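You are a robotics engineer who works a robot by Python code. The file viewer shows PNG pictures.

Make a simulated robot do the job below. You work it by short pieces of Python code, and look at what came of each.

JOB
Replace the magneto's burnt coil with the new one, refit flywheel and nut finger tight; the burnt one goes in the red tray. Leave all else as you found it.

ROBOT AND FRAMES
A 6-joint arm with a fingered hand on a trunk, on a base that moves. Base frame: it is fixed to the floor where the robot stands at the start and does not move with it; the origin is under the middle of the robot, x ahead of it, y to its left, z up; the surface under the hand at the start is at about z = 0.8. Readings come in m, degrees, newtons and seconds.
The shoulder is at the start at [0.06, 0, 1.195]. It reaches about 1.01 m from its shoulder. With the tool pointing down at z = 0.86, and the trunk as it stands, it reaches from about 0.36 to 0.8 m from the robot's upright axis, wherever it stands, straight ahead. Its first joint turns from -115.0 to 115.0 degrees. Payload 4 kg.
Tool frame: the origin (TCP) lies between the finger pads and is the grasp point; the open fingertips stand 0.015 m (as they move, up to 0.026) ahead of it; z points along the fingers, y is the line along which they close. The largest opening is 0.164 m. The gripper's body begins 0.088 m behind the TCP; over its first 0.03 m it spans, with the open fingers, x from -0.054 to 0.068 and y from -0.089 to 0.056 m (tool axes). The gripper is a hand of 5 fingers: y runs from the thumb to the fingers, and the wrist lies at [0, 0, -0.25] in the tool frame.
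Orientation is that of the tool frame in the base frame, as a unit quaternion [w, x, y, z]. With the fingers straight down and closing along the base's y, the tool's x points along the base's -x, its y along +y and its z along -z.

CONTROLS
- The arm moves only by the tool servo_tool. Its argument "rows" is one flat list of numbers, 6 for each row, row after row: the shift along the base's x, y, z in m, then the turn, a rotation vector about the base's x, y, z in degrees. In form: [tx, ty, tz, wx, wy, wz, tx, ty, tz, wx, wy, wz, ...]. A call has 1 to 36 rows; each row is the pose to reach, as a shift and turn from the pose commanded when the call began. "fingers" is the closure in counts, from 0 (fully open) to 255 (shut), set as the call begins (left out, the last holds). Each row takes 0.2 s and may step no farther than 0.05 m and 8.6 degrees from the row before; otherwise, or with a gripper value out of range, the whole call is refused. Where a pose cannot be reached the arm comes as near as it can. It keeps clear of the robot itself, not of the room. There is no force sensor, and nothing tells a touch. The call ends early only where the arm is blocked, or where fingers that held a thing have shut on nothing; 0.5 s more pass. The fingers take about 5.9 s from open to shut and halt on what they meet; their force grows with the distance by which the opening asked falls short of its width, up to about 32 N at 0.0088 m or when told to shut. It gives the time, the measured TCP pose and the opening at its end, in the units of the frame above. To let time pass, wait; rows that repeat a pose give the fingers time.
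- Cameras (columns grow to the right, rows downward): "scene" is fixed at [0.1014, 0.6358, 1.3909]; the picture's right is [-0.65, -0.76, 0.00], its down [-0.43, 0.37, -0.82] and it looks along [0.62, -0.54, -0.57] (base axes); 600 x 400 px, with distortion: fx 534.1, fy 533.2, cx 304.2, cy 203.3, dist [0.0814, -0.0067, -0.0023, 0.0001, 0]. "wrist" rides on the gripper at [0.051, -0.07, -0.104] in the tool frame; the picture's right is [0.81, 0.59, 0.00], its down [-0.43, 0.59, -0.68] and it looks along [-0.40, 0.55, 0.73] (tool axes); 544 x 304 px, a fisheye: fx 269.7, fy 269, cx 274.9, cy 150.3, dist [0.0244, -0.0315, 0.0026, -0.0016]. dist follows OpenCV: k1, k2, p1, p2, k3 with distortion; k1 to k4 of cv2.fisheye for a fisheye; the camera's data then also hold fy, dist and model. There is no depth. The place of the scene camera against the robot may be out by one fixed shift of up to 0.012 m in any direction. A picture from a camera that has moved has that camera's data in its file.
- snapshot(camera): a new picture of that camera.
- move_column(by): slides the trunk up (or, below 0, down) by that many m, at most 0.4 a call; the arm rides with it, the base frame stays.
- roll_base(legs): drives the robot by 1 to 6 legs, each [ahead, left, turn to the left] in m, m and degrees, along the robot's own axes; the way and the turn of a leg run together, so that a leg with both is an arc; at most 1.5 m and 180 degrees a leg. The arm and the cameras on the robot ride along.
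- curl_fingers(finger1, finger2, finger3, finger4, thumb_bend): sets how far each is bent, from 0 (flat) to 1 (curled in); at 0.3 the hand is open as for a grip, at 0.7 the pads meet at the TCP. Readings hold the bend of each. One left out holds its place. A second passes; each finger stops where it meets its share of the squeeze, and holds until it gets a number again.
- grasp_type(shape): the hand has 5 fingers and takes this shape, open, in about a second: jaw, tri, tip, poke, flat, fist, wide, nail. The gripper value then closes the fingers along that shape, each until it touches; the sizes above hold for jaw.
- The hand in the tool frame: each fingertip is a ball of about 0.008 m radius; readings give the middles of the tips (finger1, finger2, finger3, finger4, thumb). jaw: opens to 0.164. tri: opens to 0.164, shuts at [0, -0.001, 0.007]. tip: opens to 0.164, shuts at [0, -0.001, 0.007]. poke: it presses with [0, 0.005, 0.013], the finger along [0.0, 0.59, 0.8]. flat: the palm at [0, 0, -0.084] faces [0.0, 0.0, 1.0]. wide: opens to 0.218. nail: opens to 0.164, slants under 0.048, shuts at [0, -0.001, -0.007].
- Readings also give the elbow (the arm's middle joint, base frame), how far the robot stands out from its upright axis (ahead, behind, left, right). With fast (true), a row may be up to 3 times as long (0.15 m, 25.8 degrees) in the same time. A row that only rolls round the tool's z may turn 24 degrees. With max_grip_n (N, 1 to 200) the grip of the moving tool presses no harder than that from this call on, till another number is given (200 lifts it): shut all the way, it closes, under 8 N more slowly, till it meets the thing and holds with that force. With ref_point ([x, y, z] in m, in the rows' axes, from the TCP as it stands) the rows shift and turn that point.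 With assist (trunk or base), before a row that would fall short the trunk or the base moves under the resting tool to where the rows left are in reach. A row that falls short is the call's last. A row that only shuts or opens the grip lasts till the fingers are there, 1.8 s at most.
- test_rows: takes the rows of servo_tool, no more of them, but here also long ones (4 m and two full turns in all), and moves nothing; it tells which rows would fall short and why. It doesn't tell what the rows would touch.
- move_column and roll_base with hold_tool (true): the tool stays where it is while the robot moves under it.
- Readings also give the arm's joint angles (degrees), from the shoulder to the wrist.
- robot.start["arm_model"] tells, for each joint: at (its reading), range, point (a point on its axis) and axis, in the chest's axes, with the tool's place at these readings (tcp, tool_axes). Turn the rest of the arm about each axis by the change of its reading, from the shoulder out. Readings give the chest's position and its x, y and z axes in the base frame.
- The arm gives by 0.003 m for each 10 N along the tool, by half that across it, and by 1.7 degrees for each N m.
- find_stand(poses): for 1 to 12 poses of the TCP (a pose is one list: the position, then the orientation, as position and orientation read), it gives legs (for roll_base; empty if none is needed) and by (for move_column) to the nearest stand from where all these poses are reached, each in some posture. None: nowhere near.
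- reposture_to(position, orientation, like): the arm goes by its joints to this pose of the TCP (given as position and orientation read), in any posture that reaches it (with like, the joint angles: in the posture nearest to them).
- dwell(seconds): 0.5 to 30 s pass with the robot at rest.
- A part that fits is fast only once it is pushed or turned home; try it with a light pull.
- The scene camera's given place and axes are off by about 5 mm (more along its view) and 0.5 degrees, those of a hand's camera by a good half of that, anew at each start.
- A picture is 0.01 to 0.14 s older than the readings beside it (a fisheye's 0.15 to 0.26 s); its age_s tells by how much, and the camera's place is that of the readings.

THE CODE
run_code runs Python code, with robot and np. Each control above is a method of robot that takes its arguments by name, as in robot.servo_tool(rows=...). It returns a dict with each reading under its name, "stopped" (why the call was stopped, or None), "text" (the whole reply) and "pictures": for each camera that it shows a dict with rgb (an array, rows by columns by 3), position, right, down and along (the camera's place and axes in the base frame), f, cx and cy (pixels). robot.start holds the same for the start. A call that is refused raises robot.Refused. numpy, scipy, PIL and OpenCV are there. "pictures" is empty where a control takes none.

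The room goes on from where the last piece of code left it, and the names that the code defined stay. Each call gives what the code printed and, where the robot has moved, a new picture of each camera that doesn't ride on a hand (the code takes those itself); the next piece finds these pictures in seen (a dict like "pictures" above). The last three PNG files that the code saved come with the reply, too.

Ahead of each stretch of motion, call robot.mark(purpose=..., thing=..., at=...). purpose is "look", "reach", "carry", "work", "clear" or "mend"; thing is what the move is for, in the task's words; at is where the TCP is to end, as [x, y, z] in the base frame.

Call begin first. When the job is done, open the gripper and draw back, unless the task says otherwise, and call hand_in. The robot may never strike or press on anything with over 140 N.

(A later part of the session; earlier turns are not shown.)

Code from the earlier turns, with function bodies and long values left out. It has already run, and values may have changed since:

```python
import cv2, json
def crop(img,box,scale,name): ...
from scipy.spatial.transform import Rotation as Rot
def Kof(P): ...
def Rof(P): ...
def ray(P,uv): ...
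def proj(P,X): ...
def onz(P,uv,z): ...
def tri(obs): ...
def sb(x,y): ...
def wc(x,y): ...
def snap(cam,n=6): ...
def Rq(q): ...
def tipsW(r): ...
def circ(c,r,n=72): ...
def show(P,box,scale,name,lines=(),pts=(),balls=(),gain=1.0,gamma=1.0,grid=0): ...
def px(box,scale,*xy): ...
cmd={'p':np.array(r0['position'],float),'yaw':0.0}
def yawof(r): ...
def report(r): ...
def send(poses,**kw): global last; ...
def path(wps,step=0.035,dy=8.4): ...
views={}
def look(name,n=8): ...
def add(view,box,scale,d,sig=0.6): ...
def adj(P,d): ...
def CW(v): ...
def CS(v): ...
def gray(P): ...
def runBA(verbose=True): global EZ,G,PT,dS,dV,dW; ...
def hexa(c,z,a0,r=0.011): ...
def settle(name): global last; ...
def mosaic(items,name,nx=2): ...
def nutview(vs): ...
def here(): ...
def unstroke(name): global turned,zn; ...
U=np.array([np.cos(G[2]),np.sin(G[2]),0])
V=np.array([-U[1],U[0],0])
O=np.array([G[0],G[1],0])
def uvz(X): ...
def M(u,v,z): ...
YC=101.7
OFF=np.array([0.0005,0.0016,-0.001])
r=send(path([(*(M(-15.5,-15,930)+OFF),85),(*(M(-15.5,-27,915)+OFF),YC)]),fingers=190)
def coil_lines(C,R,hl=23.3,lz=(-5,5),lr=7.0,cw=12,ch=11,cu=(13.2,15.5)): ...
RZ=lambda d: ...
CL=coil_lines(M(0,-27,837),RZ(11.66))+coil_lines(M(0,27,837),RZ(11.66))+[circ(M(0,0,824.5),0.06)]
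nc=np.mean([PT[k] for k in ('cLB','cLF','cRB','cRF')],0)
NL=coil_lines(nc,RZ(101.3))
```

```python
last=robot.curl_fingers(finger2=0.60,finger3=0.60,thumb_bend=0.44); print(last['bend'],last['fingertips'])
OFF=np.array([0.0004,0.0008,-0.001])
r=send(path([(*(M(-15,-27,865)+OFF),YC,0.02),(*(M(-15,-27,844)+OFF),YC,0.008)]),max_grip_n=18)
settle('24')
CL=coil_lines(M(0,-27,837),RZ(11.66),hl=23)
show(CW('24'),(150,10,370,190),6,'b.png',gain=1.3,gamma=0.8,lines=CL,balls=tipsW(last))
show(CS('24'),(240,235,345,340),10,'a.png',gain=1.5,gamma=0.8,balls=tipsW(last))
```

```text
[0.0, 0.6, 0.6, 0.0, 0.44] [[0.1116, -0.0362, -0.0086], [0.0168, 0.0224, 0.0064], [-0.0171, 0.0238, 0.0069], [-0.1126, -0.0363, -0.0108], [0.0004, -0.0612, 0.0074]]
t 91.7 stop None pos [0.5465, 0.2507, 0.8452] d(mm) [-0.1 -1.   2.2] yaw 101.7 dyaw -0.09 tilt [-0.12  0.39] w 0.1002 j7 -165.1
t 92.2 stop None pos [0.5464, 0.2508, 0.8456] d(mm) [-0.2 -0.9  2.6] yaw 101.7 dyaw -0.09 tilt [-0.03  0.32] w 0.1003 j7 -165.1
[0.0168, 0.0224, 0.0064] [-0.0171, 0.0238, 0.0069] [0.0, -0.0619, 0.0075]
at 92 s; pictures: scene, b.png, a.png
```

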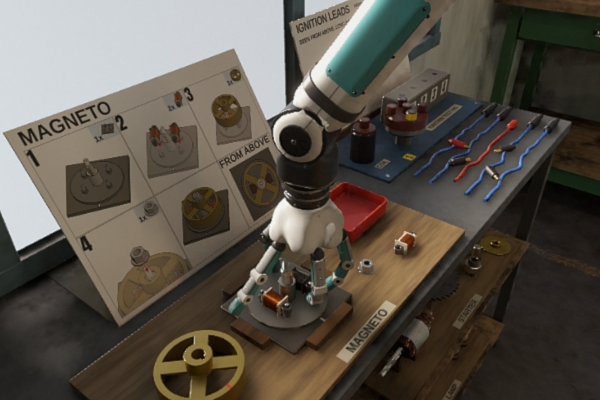

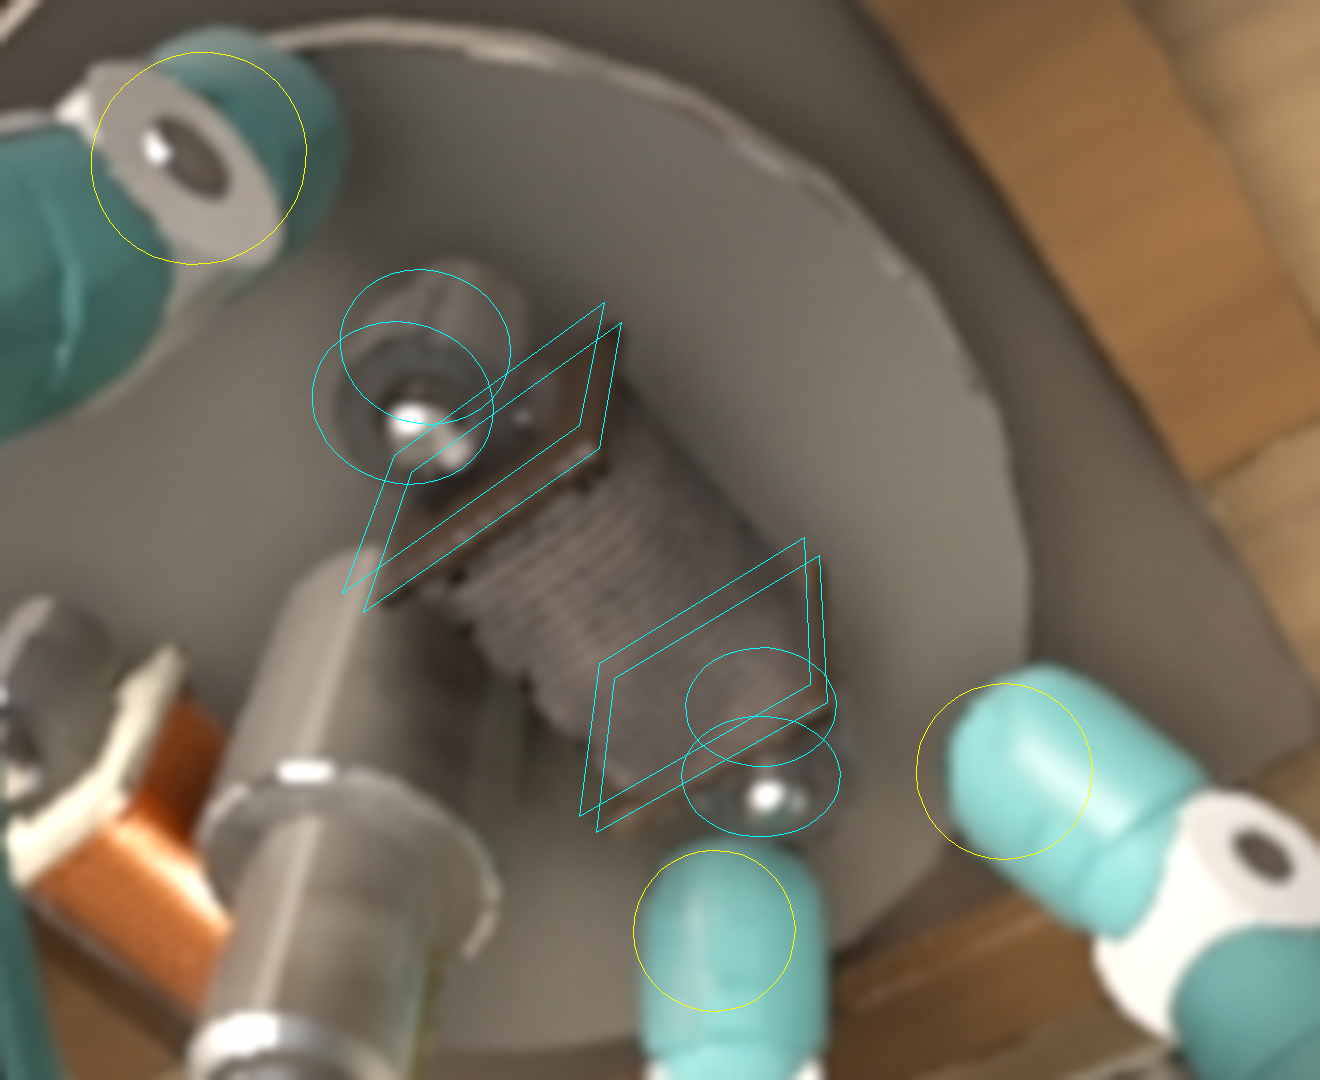

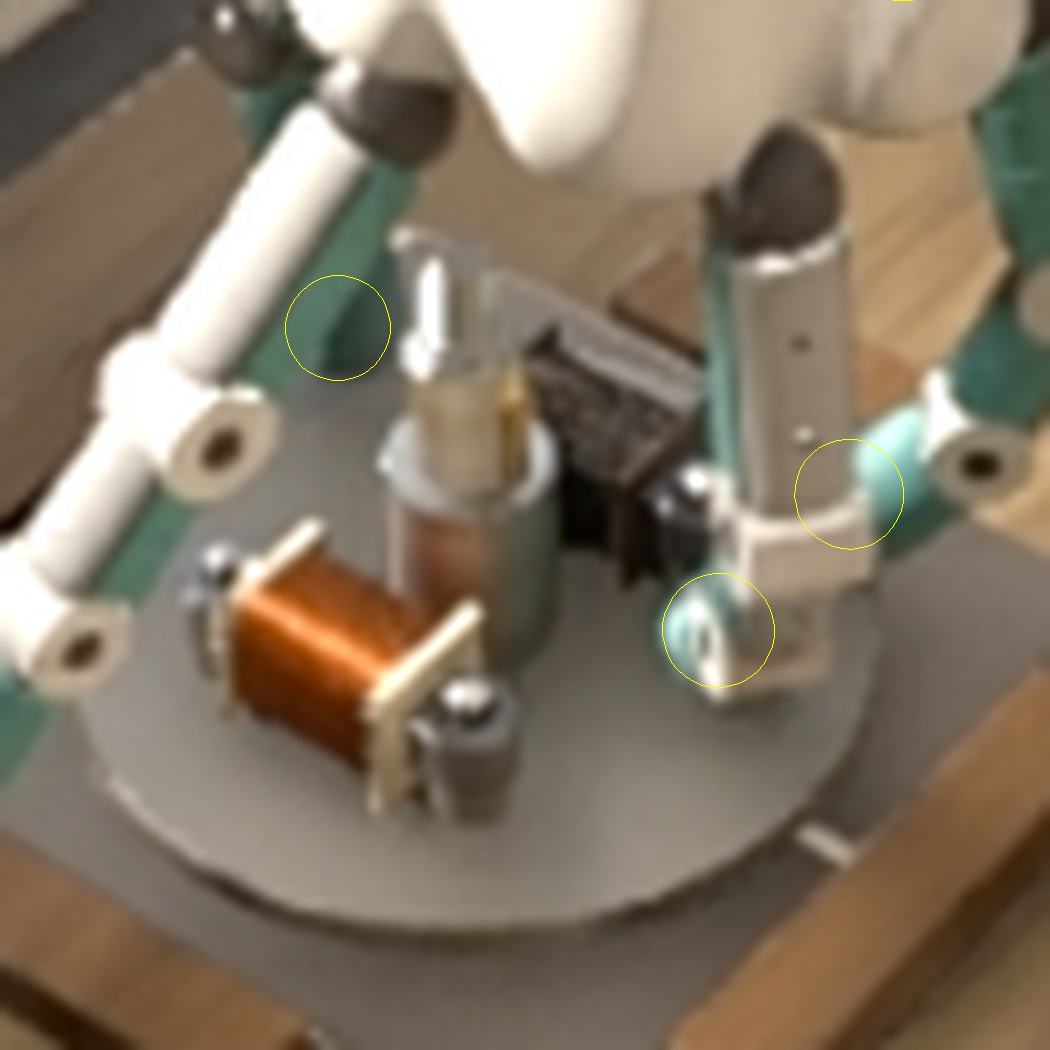

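```python
ps=[];Rs=[]
for k,v in views.items():
    R=Rq(v['r']['orientation']); ps.append(R.inv().apply(v['W']['position']-np.array(v['r']['position']))); Rs.append(R.inv().apply(Rof(v['W'])))
print(np.mean(ps,0),np.std(ps,0))
Rm=np.mean(Rs,0); a_,_,b_=np.linalg.svd(Rm); Rm=a_@b_; pm=np.mean(ps,0)
def CT(v):
    Q=dict(views[v]['W']); Q['position']=pm; Q['right'],Q['down'],Q['along']=Rm; return adj(Q,dW)
r=send([(*(M(-15,-27,842.5)+OFF),YC)])
last=robot.curl_fingers(finger2=0.68,finger3=0.68,thumb_bend=0.52); print(last['bend'],last['fingertips'])
settle('25'); print(last['bend'])
show(CT('25'),(150,10,370,190),6,'b.png',gain=1.3,gamma=0.8,balls=np.array(last['fingertips']),lines=coil_lines(np.array([0,-0.015,0.007]),RZ(90),hl=23))
```

```text
[ 0.0511 -0.0707 -0.1033] [0.0007 0.0011 0.0011]
t 92.6 stop None pos [0.5472, 0.2497, 0.8433] d(mm) [ 0.6 -2.   1.8] yaw 101.7 dyaw -0.09 tilt [-0.12  0.39] w 0.1004 j7 -165.1
[0.0, 0.63, 0.62, 0.0, 0.52] [[0.1121, -0.0359, -0.0097], [0.0127, 0.0155, 0.0105], [-0.0132, 0.0175, 0.0107], [-0.1126, -0.0363, -0.0108], [-0.0005, -0.0452, 0.0075]]
t 94.4 stop None pos [0.5504, 0.251, 0.8462] d(mm) [ 3.8 -0.7  4.7] yaw 101.7 dyaw -0.34 tilt [-0.03  0.32] w 0.0982 j7 -165.1
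[0.012, 0.0164, 0.0114] [-0.0125, 0.0175, 0.0103] [-0.0005, -0.0452, 0.0075]
[0.0, 0.63, 0.62, 0.0, 0.52]
at 94 s; pictures: scene, b.png
```

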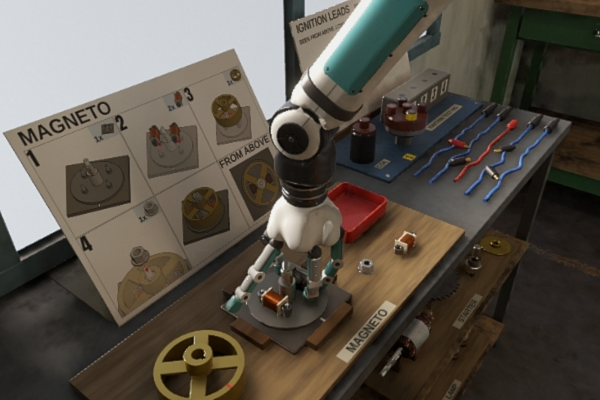

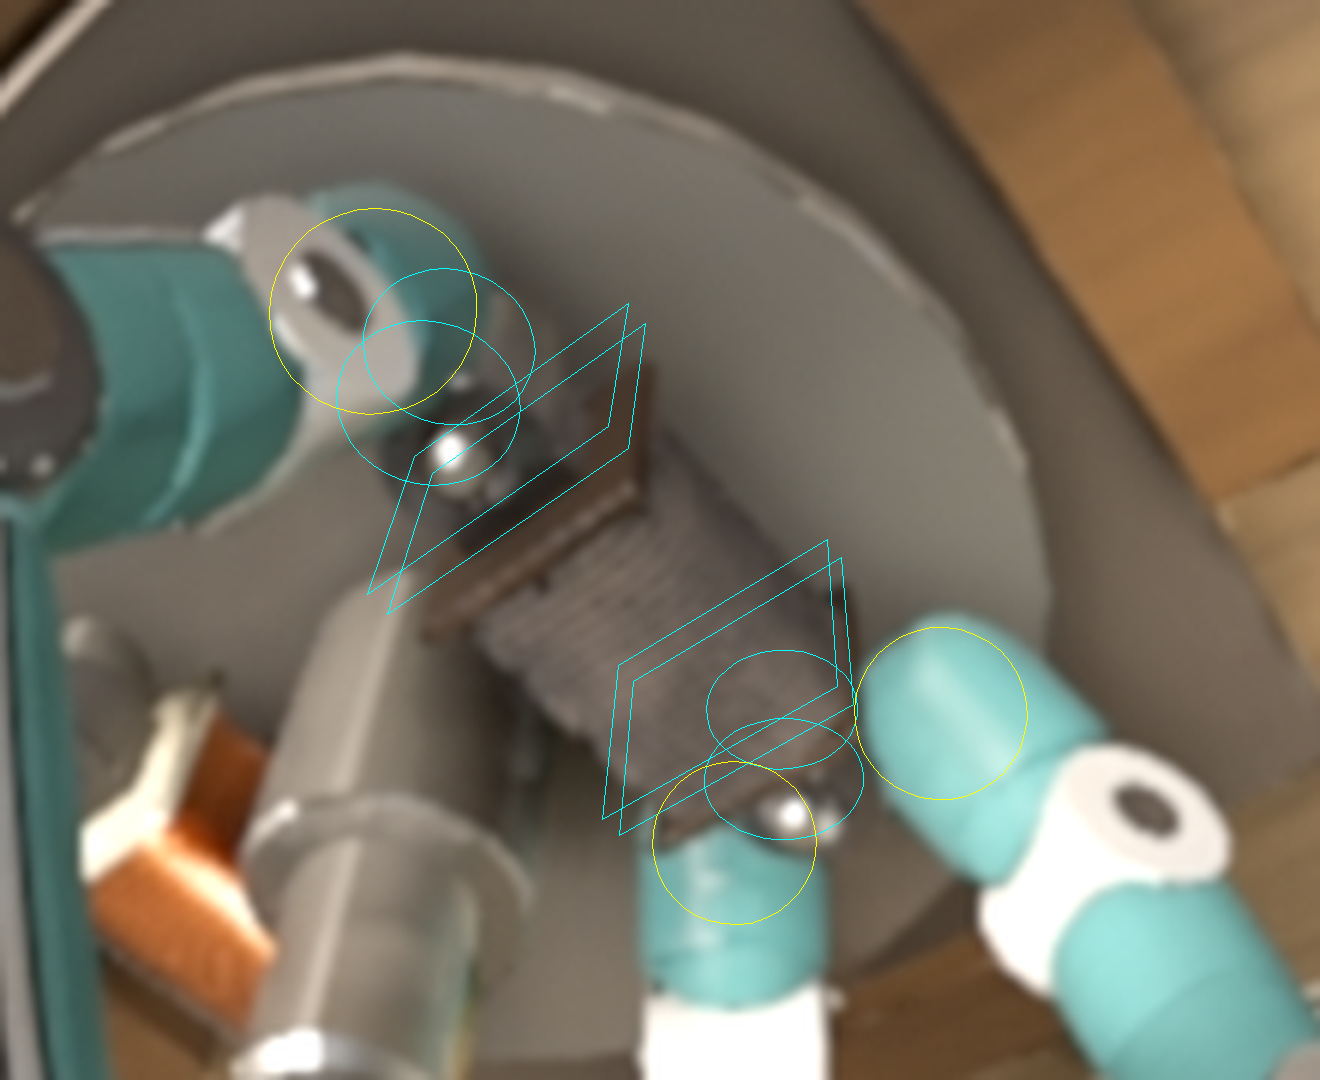

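```python
robot.mark(purpose='work',thing='burnt coil',at=[float(x) for x in M(-12,-27,868)])
r=send([(*(M(-11.8,-27,845)+OFF),YC)]+[(*(M(-11.8,-27,z)+OFF),YC) for z in (848,851,854,857,860,863,866)])
settle('26'); print(last['bend'])
show(CT('26'),(150,10,370,190),6,'b.png',gain=1.3,gamma=0.8,balls=np.array(last['fingertips']),lines=coil_lines(np.array([0,-0.011,0.008]),RZ(90),hl=23))
show(CS('26'),(215,220,360,360),8,'a.png',gain=1.5,gamma=0.8,pts=[PT[k] for k in ('shaft','pBL','pFR')])
```

```text
t 96.4 stop None pos [0.5497, 0.2506, 0.8661] d(mm) [ 0.  -1.8  1.1] yaw 101.7 dyaw -0.09 tilt [-0.03  0.32] w 0.0983 j7 -165.2
t 96.9 stop None pos [0.5495, 0.2506, 0.866] d(mm) [-0.2 -1.8  1. ] yaw 101.7 dyaw -0.09 tilt [-0.03  0.32] w 0.0983 j7 -165.1
[0.0068, 0.0142, 0.0087] [-0.008, 0.0117, 0.0111] [-0.0005, -0.0452, 0.0075]
[0.0, 0.65, 0.65, 0.0, 0.52]
at 97 s; pictures: scene, b.png, a.png
```

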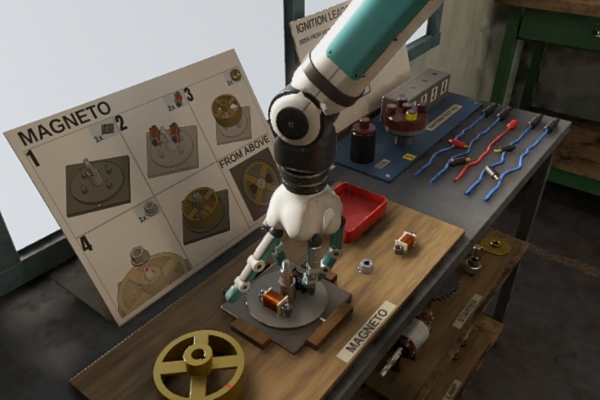

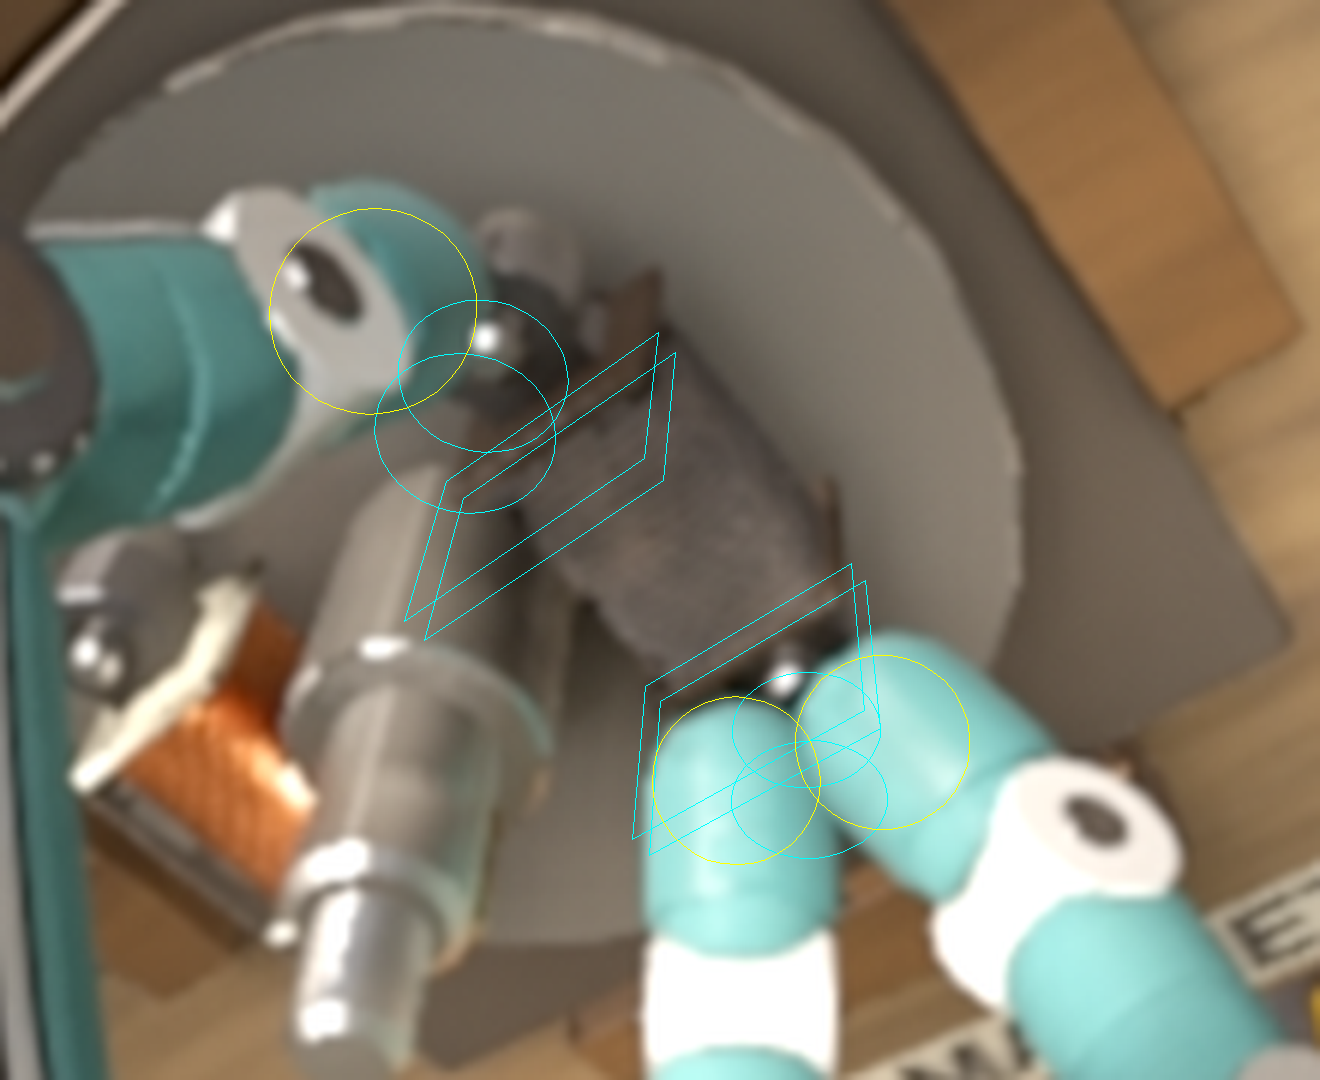

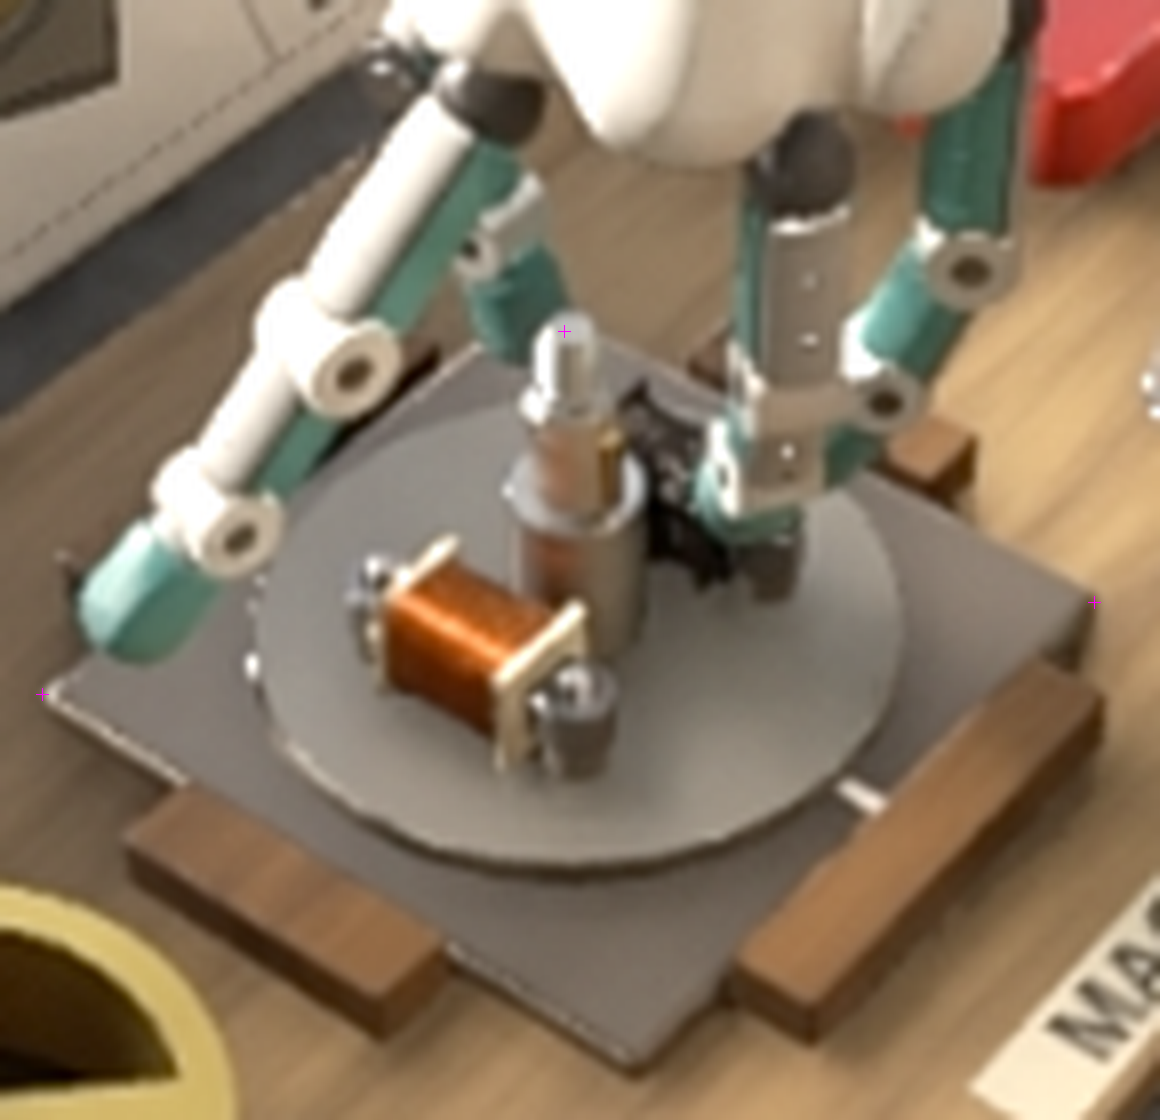

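```python
robot.mark(purpose='mend',thing='burnt coil',at=[float(x) for x in M(-20.5,-27,842)])
last=robot.curl_fingers(finger2=0.62,finger3=0.62,thumb_bend=0.42); print(last['bend'],last['fingertips'])
r=send(path([(*(M(-20.5,-27,857)+OFF),YC,0.012),(*(M(-20.5,-27,841)+OFF),YC,0.008)]),max_grip_n=200)
settle('27')
last=robot.curl_fingers(finger2=0.70,finger3=0.70,thumb_bend=0.52); print(last['bend'],last['fingertips'])
settle('28'); print(last['bend'])
mosaic([((CT(v),(150,10,350,190),3.6),dict(gain=1.3,gamma=0.8,balls=np.array(views[v]['r']['fingertips']),lines=coil_lines(np.array([0,-0.0205,0.006]),RZ(90),hl=23,cw=11.3))) for v in ('27','28')],'b.png')
```

```text
[0.0, 0.62, 0.59, 0.0, 0.43] [[0.1121, -0.0359, -0.0097], [0.013, 0.0202, 0.0068], [-0.0164, 0.0228, 0.0091], [-0.1126, -0.0363, -0.0108], [-0.0003, -0.0648, 0.0069]]
t 99.6 stop None pos [0.5402, 0.249, 0.8417] d(mm) [-1.  -1.6  1.7] yaw 101.7 dyaw -0.09 tilt [-0.03  0.32] w 0.1018 j7 -164.9
t 100.1 stop None pos [0.5403, 0.2492, 0.8415] d(mm) [-0.9 -1.4  1.5] yaw 101.7 dyaw -0.09 tilt [-0.03  0.32] w 0.1018 j7 -164.9
[0.013, 0.0202, 0.0068] [-0.0135, 0.0198, 0.0068] [-0.0003, -0.0648, 0.0069]
[0.0, 0.63, 0.62, 0.0, 0.52] [[0.1121, -0.0359, -0.0097], [0.0106, 0.0149, 0.012], [-0.0118, 0.0166, 0.0115], [-0.1126, -0.0363, -0.0108], [0.0002, -0.0485, 0.0079]]
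t 101.8 stop None pos [0.5421, 0.2497, 0.8461] d(mm) [ 0.9 -0.9  6.1] yaw 101.7 dyaw -0.34 tilt [-0.05  0.48] w 0.0992 j7 -165.0
[0.0121, 0.006, 0.0105] [-0.0098, 0.0137, 0.0111] [0.0009, -0.0534, 0.0071]
[0.0, 0.66, 0.64, 0.0, 0.49]
at 102 s; pictures: scene, b.png
```

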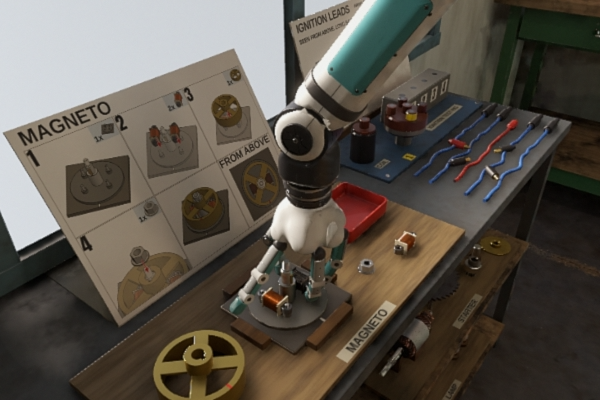

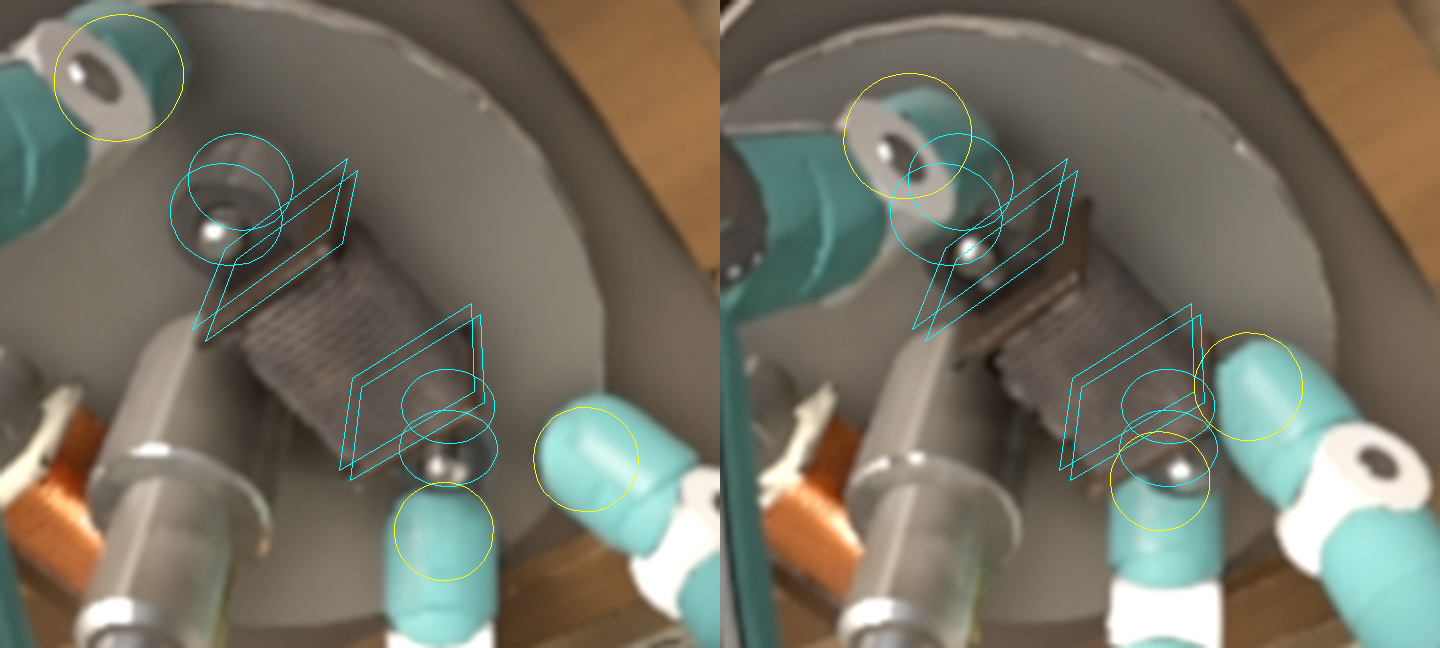

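```python
robot.mark(purpose='work',thing='burnt coil',at=[float(x) for x in M(-19.5,-27,868)])
r=send([(*(M(-20,-27,z)+OFF),YC) for z in (843,845,847,849)])
settle('29'); print(last['bend'])
mosaic([((CT(v),(150,10,350,190),3.6),dict(gain=1.3,gamma=0.8,balls=np.array(views[v]['r']['fingertips']))) for v in ('28','29')],'b.png')
show(CS('29'),(215,220,360,360),8,'a.png',gain=1.5,gamma=0.8,pts=[PT[k] for k in ('shaft','pBL','pFR')],lines=CL[2:4]+CL[6:])
```

```text
t 103.1 stop None pos [0.5479, 0.2493, 0.8486] d(mm) [ 6.2 -1.4  0.6] yaw 101.7 dyaw -0.25 tilt [0.23 0.1 ] w 0.099 j7 -164.4
t 103.6 stop None pos [0.5446, 0.2487, 0.8504] d(mm) [ 2.9 -2.   2.4] yaw 101.7 dyaw -0.25 tilt [0.4  0.12] w 0.099 j7 -164.3
[0.0114, 0.0047, 0.012] [-0.0109, 0.0143, 0.0129] [0.0, -0.0496, 0.0078]
[0.0, 0.64, 0.62, 0.0, 0.51]
at 104 s; pictures: scene, b.png, a.png
```

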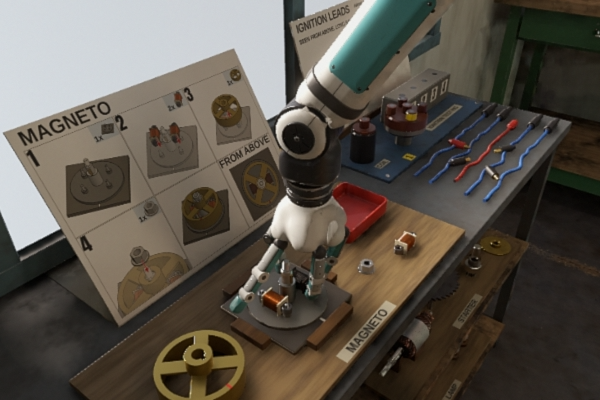

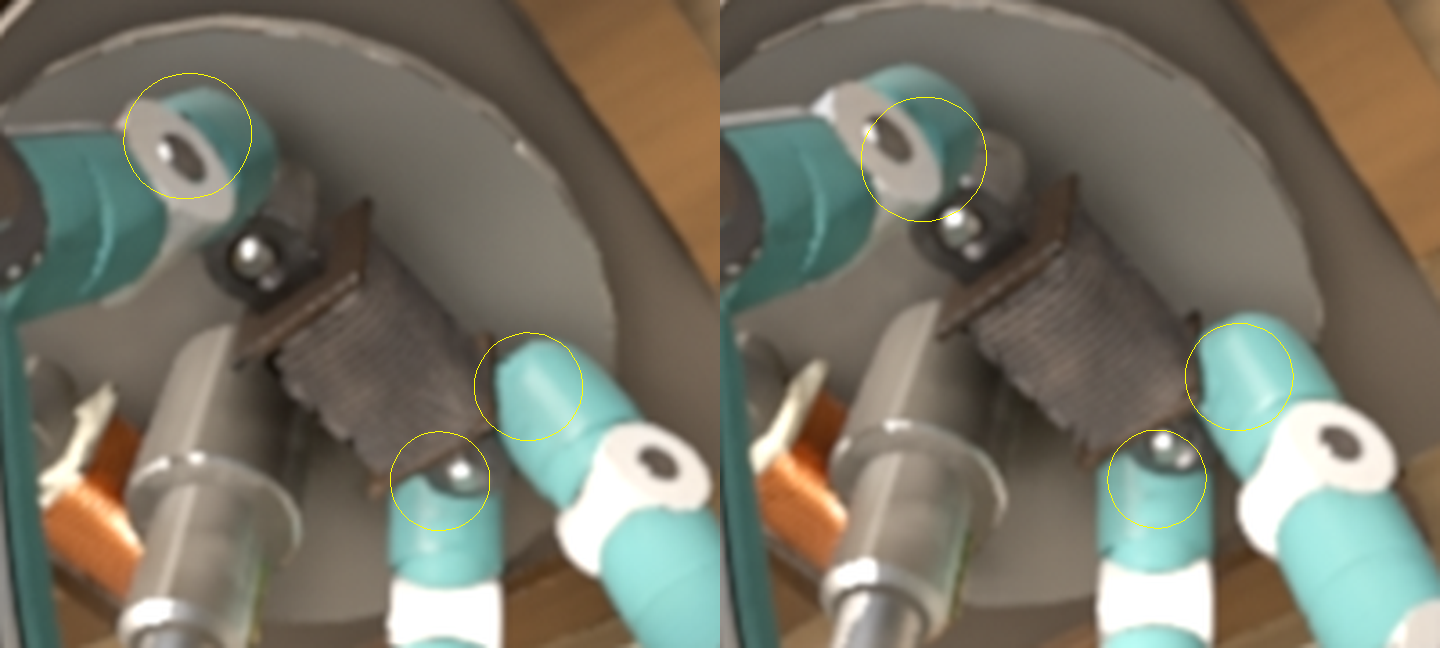

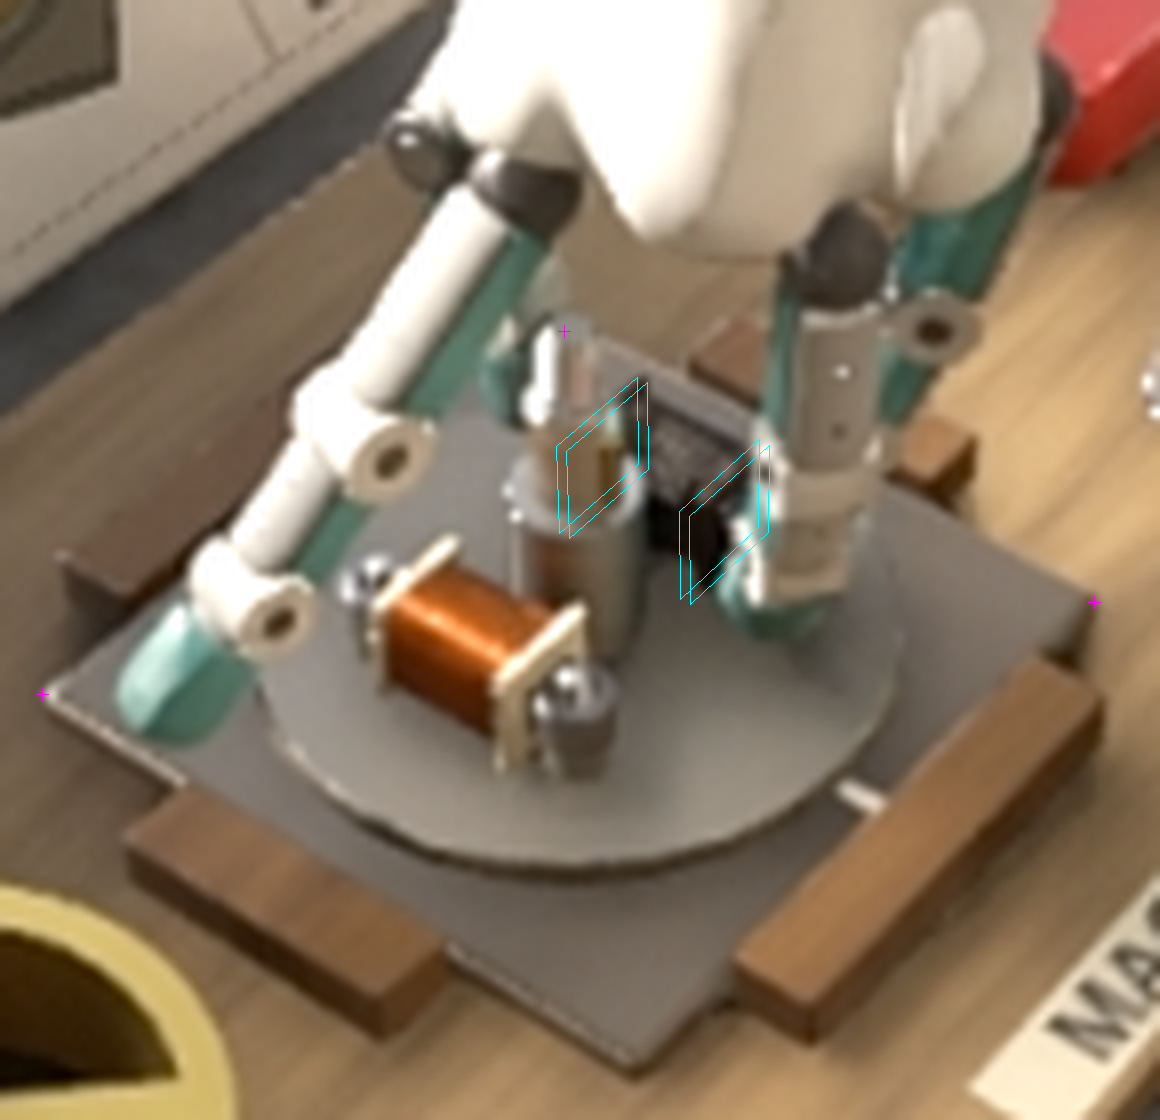

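```python
robot.mark(purpose='mend',thing='burnt coil',at=[float(x) for x in M(-20,-27,842)])
last=robot.curl_fingers(finger2=0.615,finger3=0.615,thumb_bend=0.44); print(last['bend'],last['fingertips'])
r=send([(*(M(-20,-27,845)+OFF),YC),(*(M(-20,-27,841)+OFF),YC)],max_grip_n=26); print(last['bend'],last['fingertips'])
r=send([here()],fingers=255); print(last['bend'],last['fingertips'])
settle('30'); print(last['bend'])
show(CT('30'),(130,0,390,210),5,'b.png',gain=1.3,gamma=0.8,balls=np.array(last['fingertips']),lines=coil_lines(np.array([0,-0.020,0.006]),RZ(90),hl=23,cw=11.3))
```

```text
[0.0, 0.55, 0.56, 0.03, 0.44] [[0.1121, -0.0359, -0.0097], [0.0174, 0.0241, 0.0177], [-0.019, 0.0281, 0.012], [-0.1097, -0.0349, -0.0077], [-0.0008, -0.0624, 0.0081]]
t 105.8 stop None pos [0.5422, 0.2504, 0.8449] d(mm) [ 0.5 -0.3  4.9] yaw 101.7 dyaw 0.07 tilt [-0.22 -0.27] w 0.1007 j7 -164.3
[0.0, 0.52, 0.61, 0.04, 0.45] [[0.1121, -0.0359, -0.0097], [0.0224, 0.0315, 0.017], [-0.015, 0.0219, 0.0069], [-0.1097, -0.0349, -0.0077], [0.0003, -0.0611, 0.0057]]
t 107.7 stop None pos [0.5403, 0.2396, 0.8437] d(mm) [ -1.4 -11.1   3.7] yaw 101.7 dyaw -0.99 tilt [-0.51 -0.62] w 0.0397 j7 -163.5
[0.17, 0.65, 0.76, 0.14, 0.5] [[0.099, -0.0324, -0.0001], [0.0113, 0.0029, 0.0118], [0.0024, -0.0022, -0.0018], [-0.1024, -0.0328, -0.002], [-0.0001, -0.0446, 0.0037]]
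t 108.2 stop None pos [0.5422, 0.2383, 0.8431] d(mm) [  0.5 -12.4   3.1] yaw 101.7 dyaw -0.82 tilt [-0.66 -0.79] w 0.035 j7 -163.1
[0.0111, 0.0035, 0.0111] [0.0084, -0.0124, -0.0082] [0.0, -0.0418, 0.0037]
[0.17, 0.64, 0.81, 0.18, 0.51]
at 108 s; pictures: scene, b.png
```

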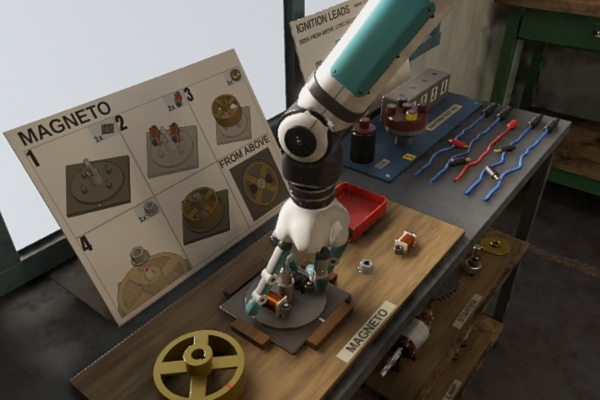

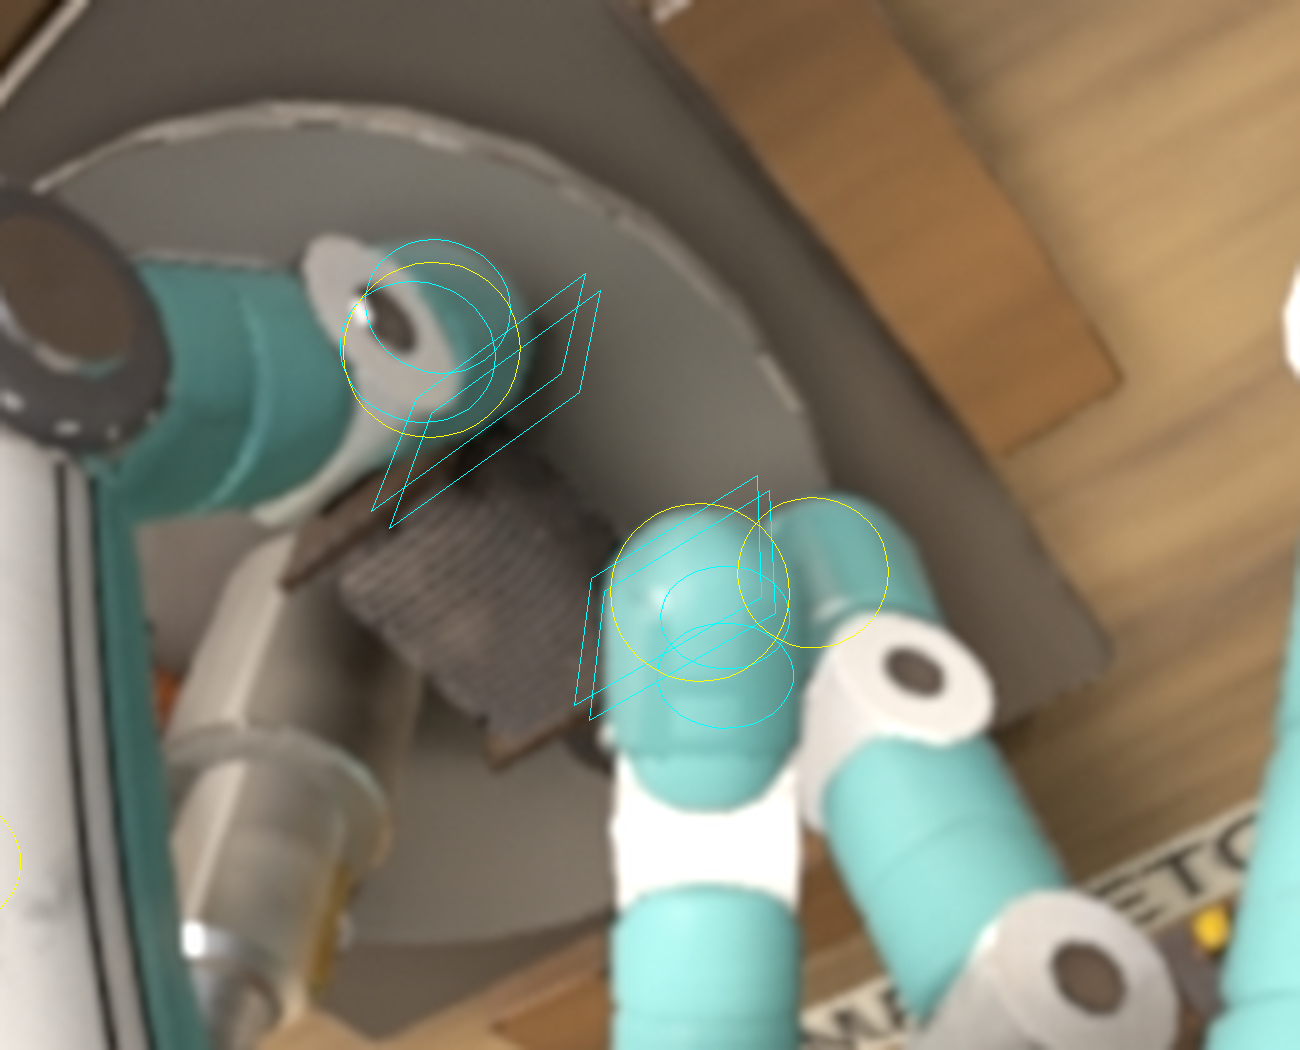

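```python
robot.mark(purpose='mend',thing='burnt coil',at=[float(x) for x in M(-15,-35,875)])
r=send([(*(M(-20,-34,847)+OFF),YC),(*(M(-20,-37,855)+OFF),YC),(*(M(-19,-37,865)+OFF),YC),(*(M(-17,-36,875)+OFF),YC)],fingers=130); print(last['bend'],last['fingertips'])
last=robot.dwell(seconds=1.0)
settle('31'); print(last['text'])
show(CW('31'),(130,0,390,210),5,'b.png',gain=1.3,gamma=0.8,balls=tipsW(last),lines=CL)
show(CS('31'),(215,220,360,360),8,'a.png',gain=1.5,gamma=0.8,pts=[PT[k] for k in ('shaft','pBL','pFR')],lines=coil_lines(M(0,27,837),RZ(11.66),hl=23))
```

```text
t 109.4 stop None pos [0.546, 0.2405, 0.8762] d(mm) [-0.4 -2.   2.2] yaw 101.7 dyaw -0.09 tilt [0.07 0.09] w 0.0805 j7 -165.5
[0.0, 0.51, 0.5, 0.09, 0.5] [[0.1104, -0.0361, -0.0094], [0.0278, 0.0397, 0.0064], [-0.0286, 0.0401, 0.008], [-0.1076, -0.0357, -0.0065], [-0.0003, -0.049, 0.0068]]
t 110.9 stop None pos [0.5461, 0.2404, 0.8758] d(mm) [-0.3 -2.1  1.8] yaw 101.7 dyaw -0.0 tilt [0.07 0.09] w 0.0801 j7 -165.6
[0.0278, 0.0397, 0.0064] [-0.0281, 0.04, 0.0075] [-0.0003, -0.049, 0.0068]
time_s: 110.9
position: [0.5461, 0.2404, 0.8758]
orientation: [-0.001, 0.775, -0.631, 0.0]
width: 0.0801
shape: tri
bend: [0.0, 0.5, 0.5, 0.0, 0.5]
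fingertips: [[0.1113, -0.0364, -0.0086], [0.0278, 0.0397, 0.0064], [-0.0281, 0.04, 0.0075], [-0.1121, -0.0371, -0.0111], [-0.0003, -0.049, 0.0068]]
joint angles: [-26.3, 42.5, 0.0, 100.9, 0.2, 36.4, -165.6]
elbow: [0.3006, 0.1169, 1.4283]
trunk travel left (down, up): [-0.723, 0.267]
robot x, y, heading: [0.0013, -0.0027, 0.2]
stands out: [0.651, 0.308, 0.372, 0.308]
chest position: [0.0024, 0.0008, 1.1943]
chest axes: [[1.0, 0.0, -0.0016], [0.0, 1.0, -0.0018], [0.0016, 0.0018, 1.0]]
at 111 s; pictures: scene, b.png, a.png
```

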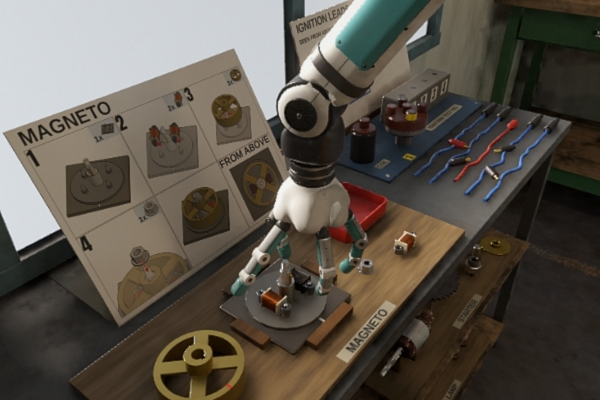

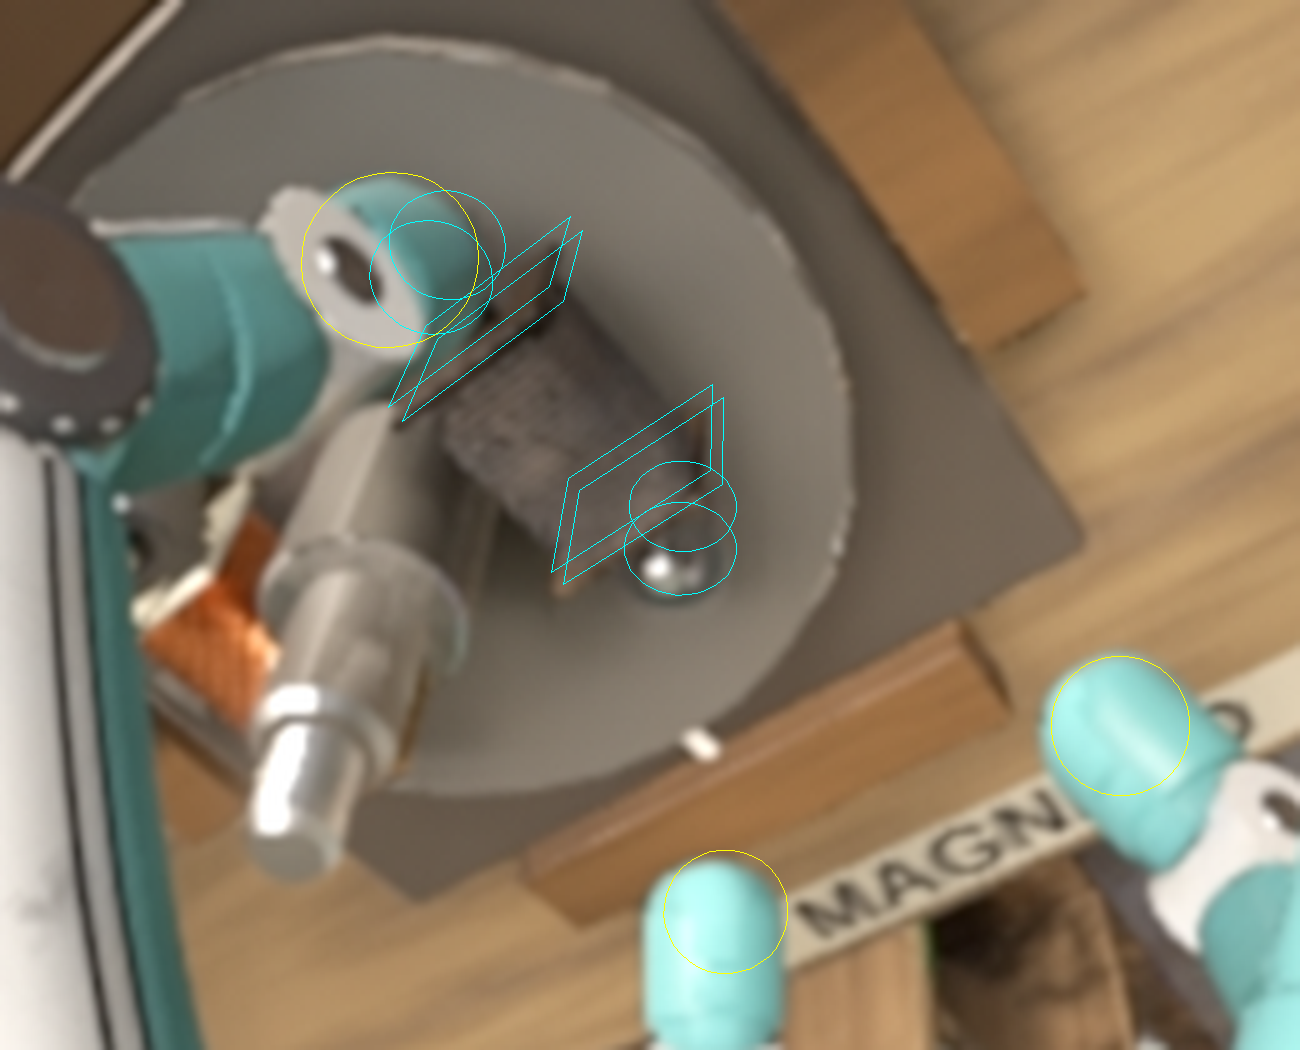

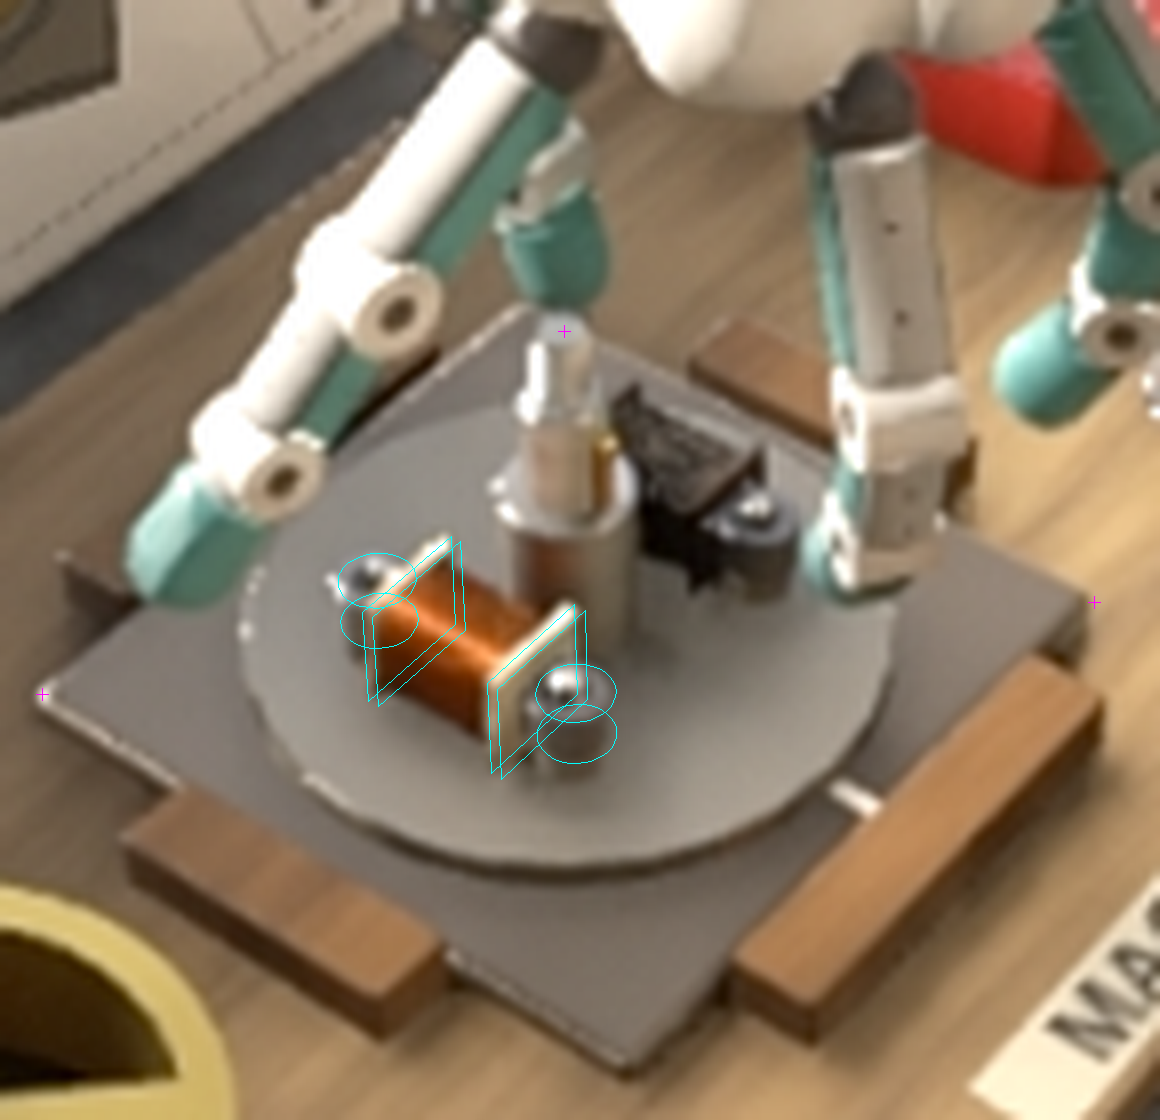

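```python
def track(Pa,Pb,uvs,win=11,lev=1):
    p0=np.float32(uvs).reshape(-1,1,2)
    up=lambda P: cv2.resize(gray(P),None,fx=4,fy=4,interpolation=cv2.INTER_CUBIC)
    p1,st,er=cv2.calcOpticalFlowPyrLK(up(Pa),up(Pb),(p0+0.5)*4-0.5,None,winSize=(win*4+1,win*4+1),maxLevel=lev)
    return (p1.reshape(-1,2)+0.5)/4-0.5
def magshift(a,b):
    P=[M(-23,27,843),M(23,27,843),M(-14,27,845),M(14,20,848),M(-70,70,820),M(70,70,820),M(-70,-70,820),M(0,0,890),M(0,0,857),M(-63,0,820),M(-23,-27,843),M(-14,-38,848)]
    uv=proj(CS(a),P); q=track(CS(a),CS(b),uv,7)
    for X,w in zip(P,q): print(uvz(X),(uvz(onz(CS(b),w,X[2]))-uvz(X))[:2])
magshift('23','31')
show(CS('31'),(240,245,335,340),12,'a.png',gain=1.5,gamma=0.8,lines=coil_lines(M(1,1-27,837),RZ(11.66),hl=23,cw=11.3)+coil_lines(M(1,1+27,837),RZ(11.66),hl=23,cw=11.3))
```

```text
[-23.  27. 843.] [0.5 1.5]
[ 23.  27. 843.] [1.2 0.8]
[-14.  27. 845.] [1.  1.3]
[ 14.  20. 848.] [0.9 0.8]
[-70.  70. 820.] [1.1 1.8]
[ 70.  70. 820.] [0.9 1.2]
[-70. -70. 820.] [1.4 0.8]
[  0.   0. 890.] [-0.6  2.9]
[  0.   0. 857.] [2.7 0.6]
[-63.   0. 820.] [0.5 1.2]
[-23. -27. 843.] [0.2 0.3]
[-14. -38. 848.] [0.1 1.1]
at 111 s; pictures: a.png
```

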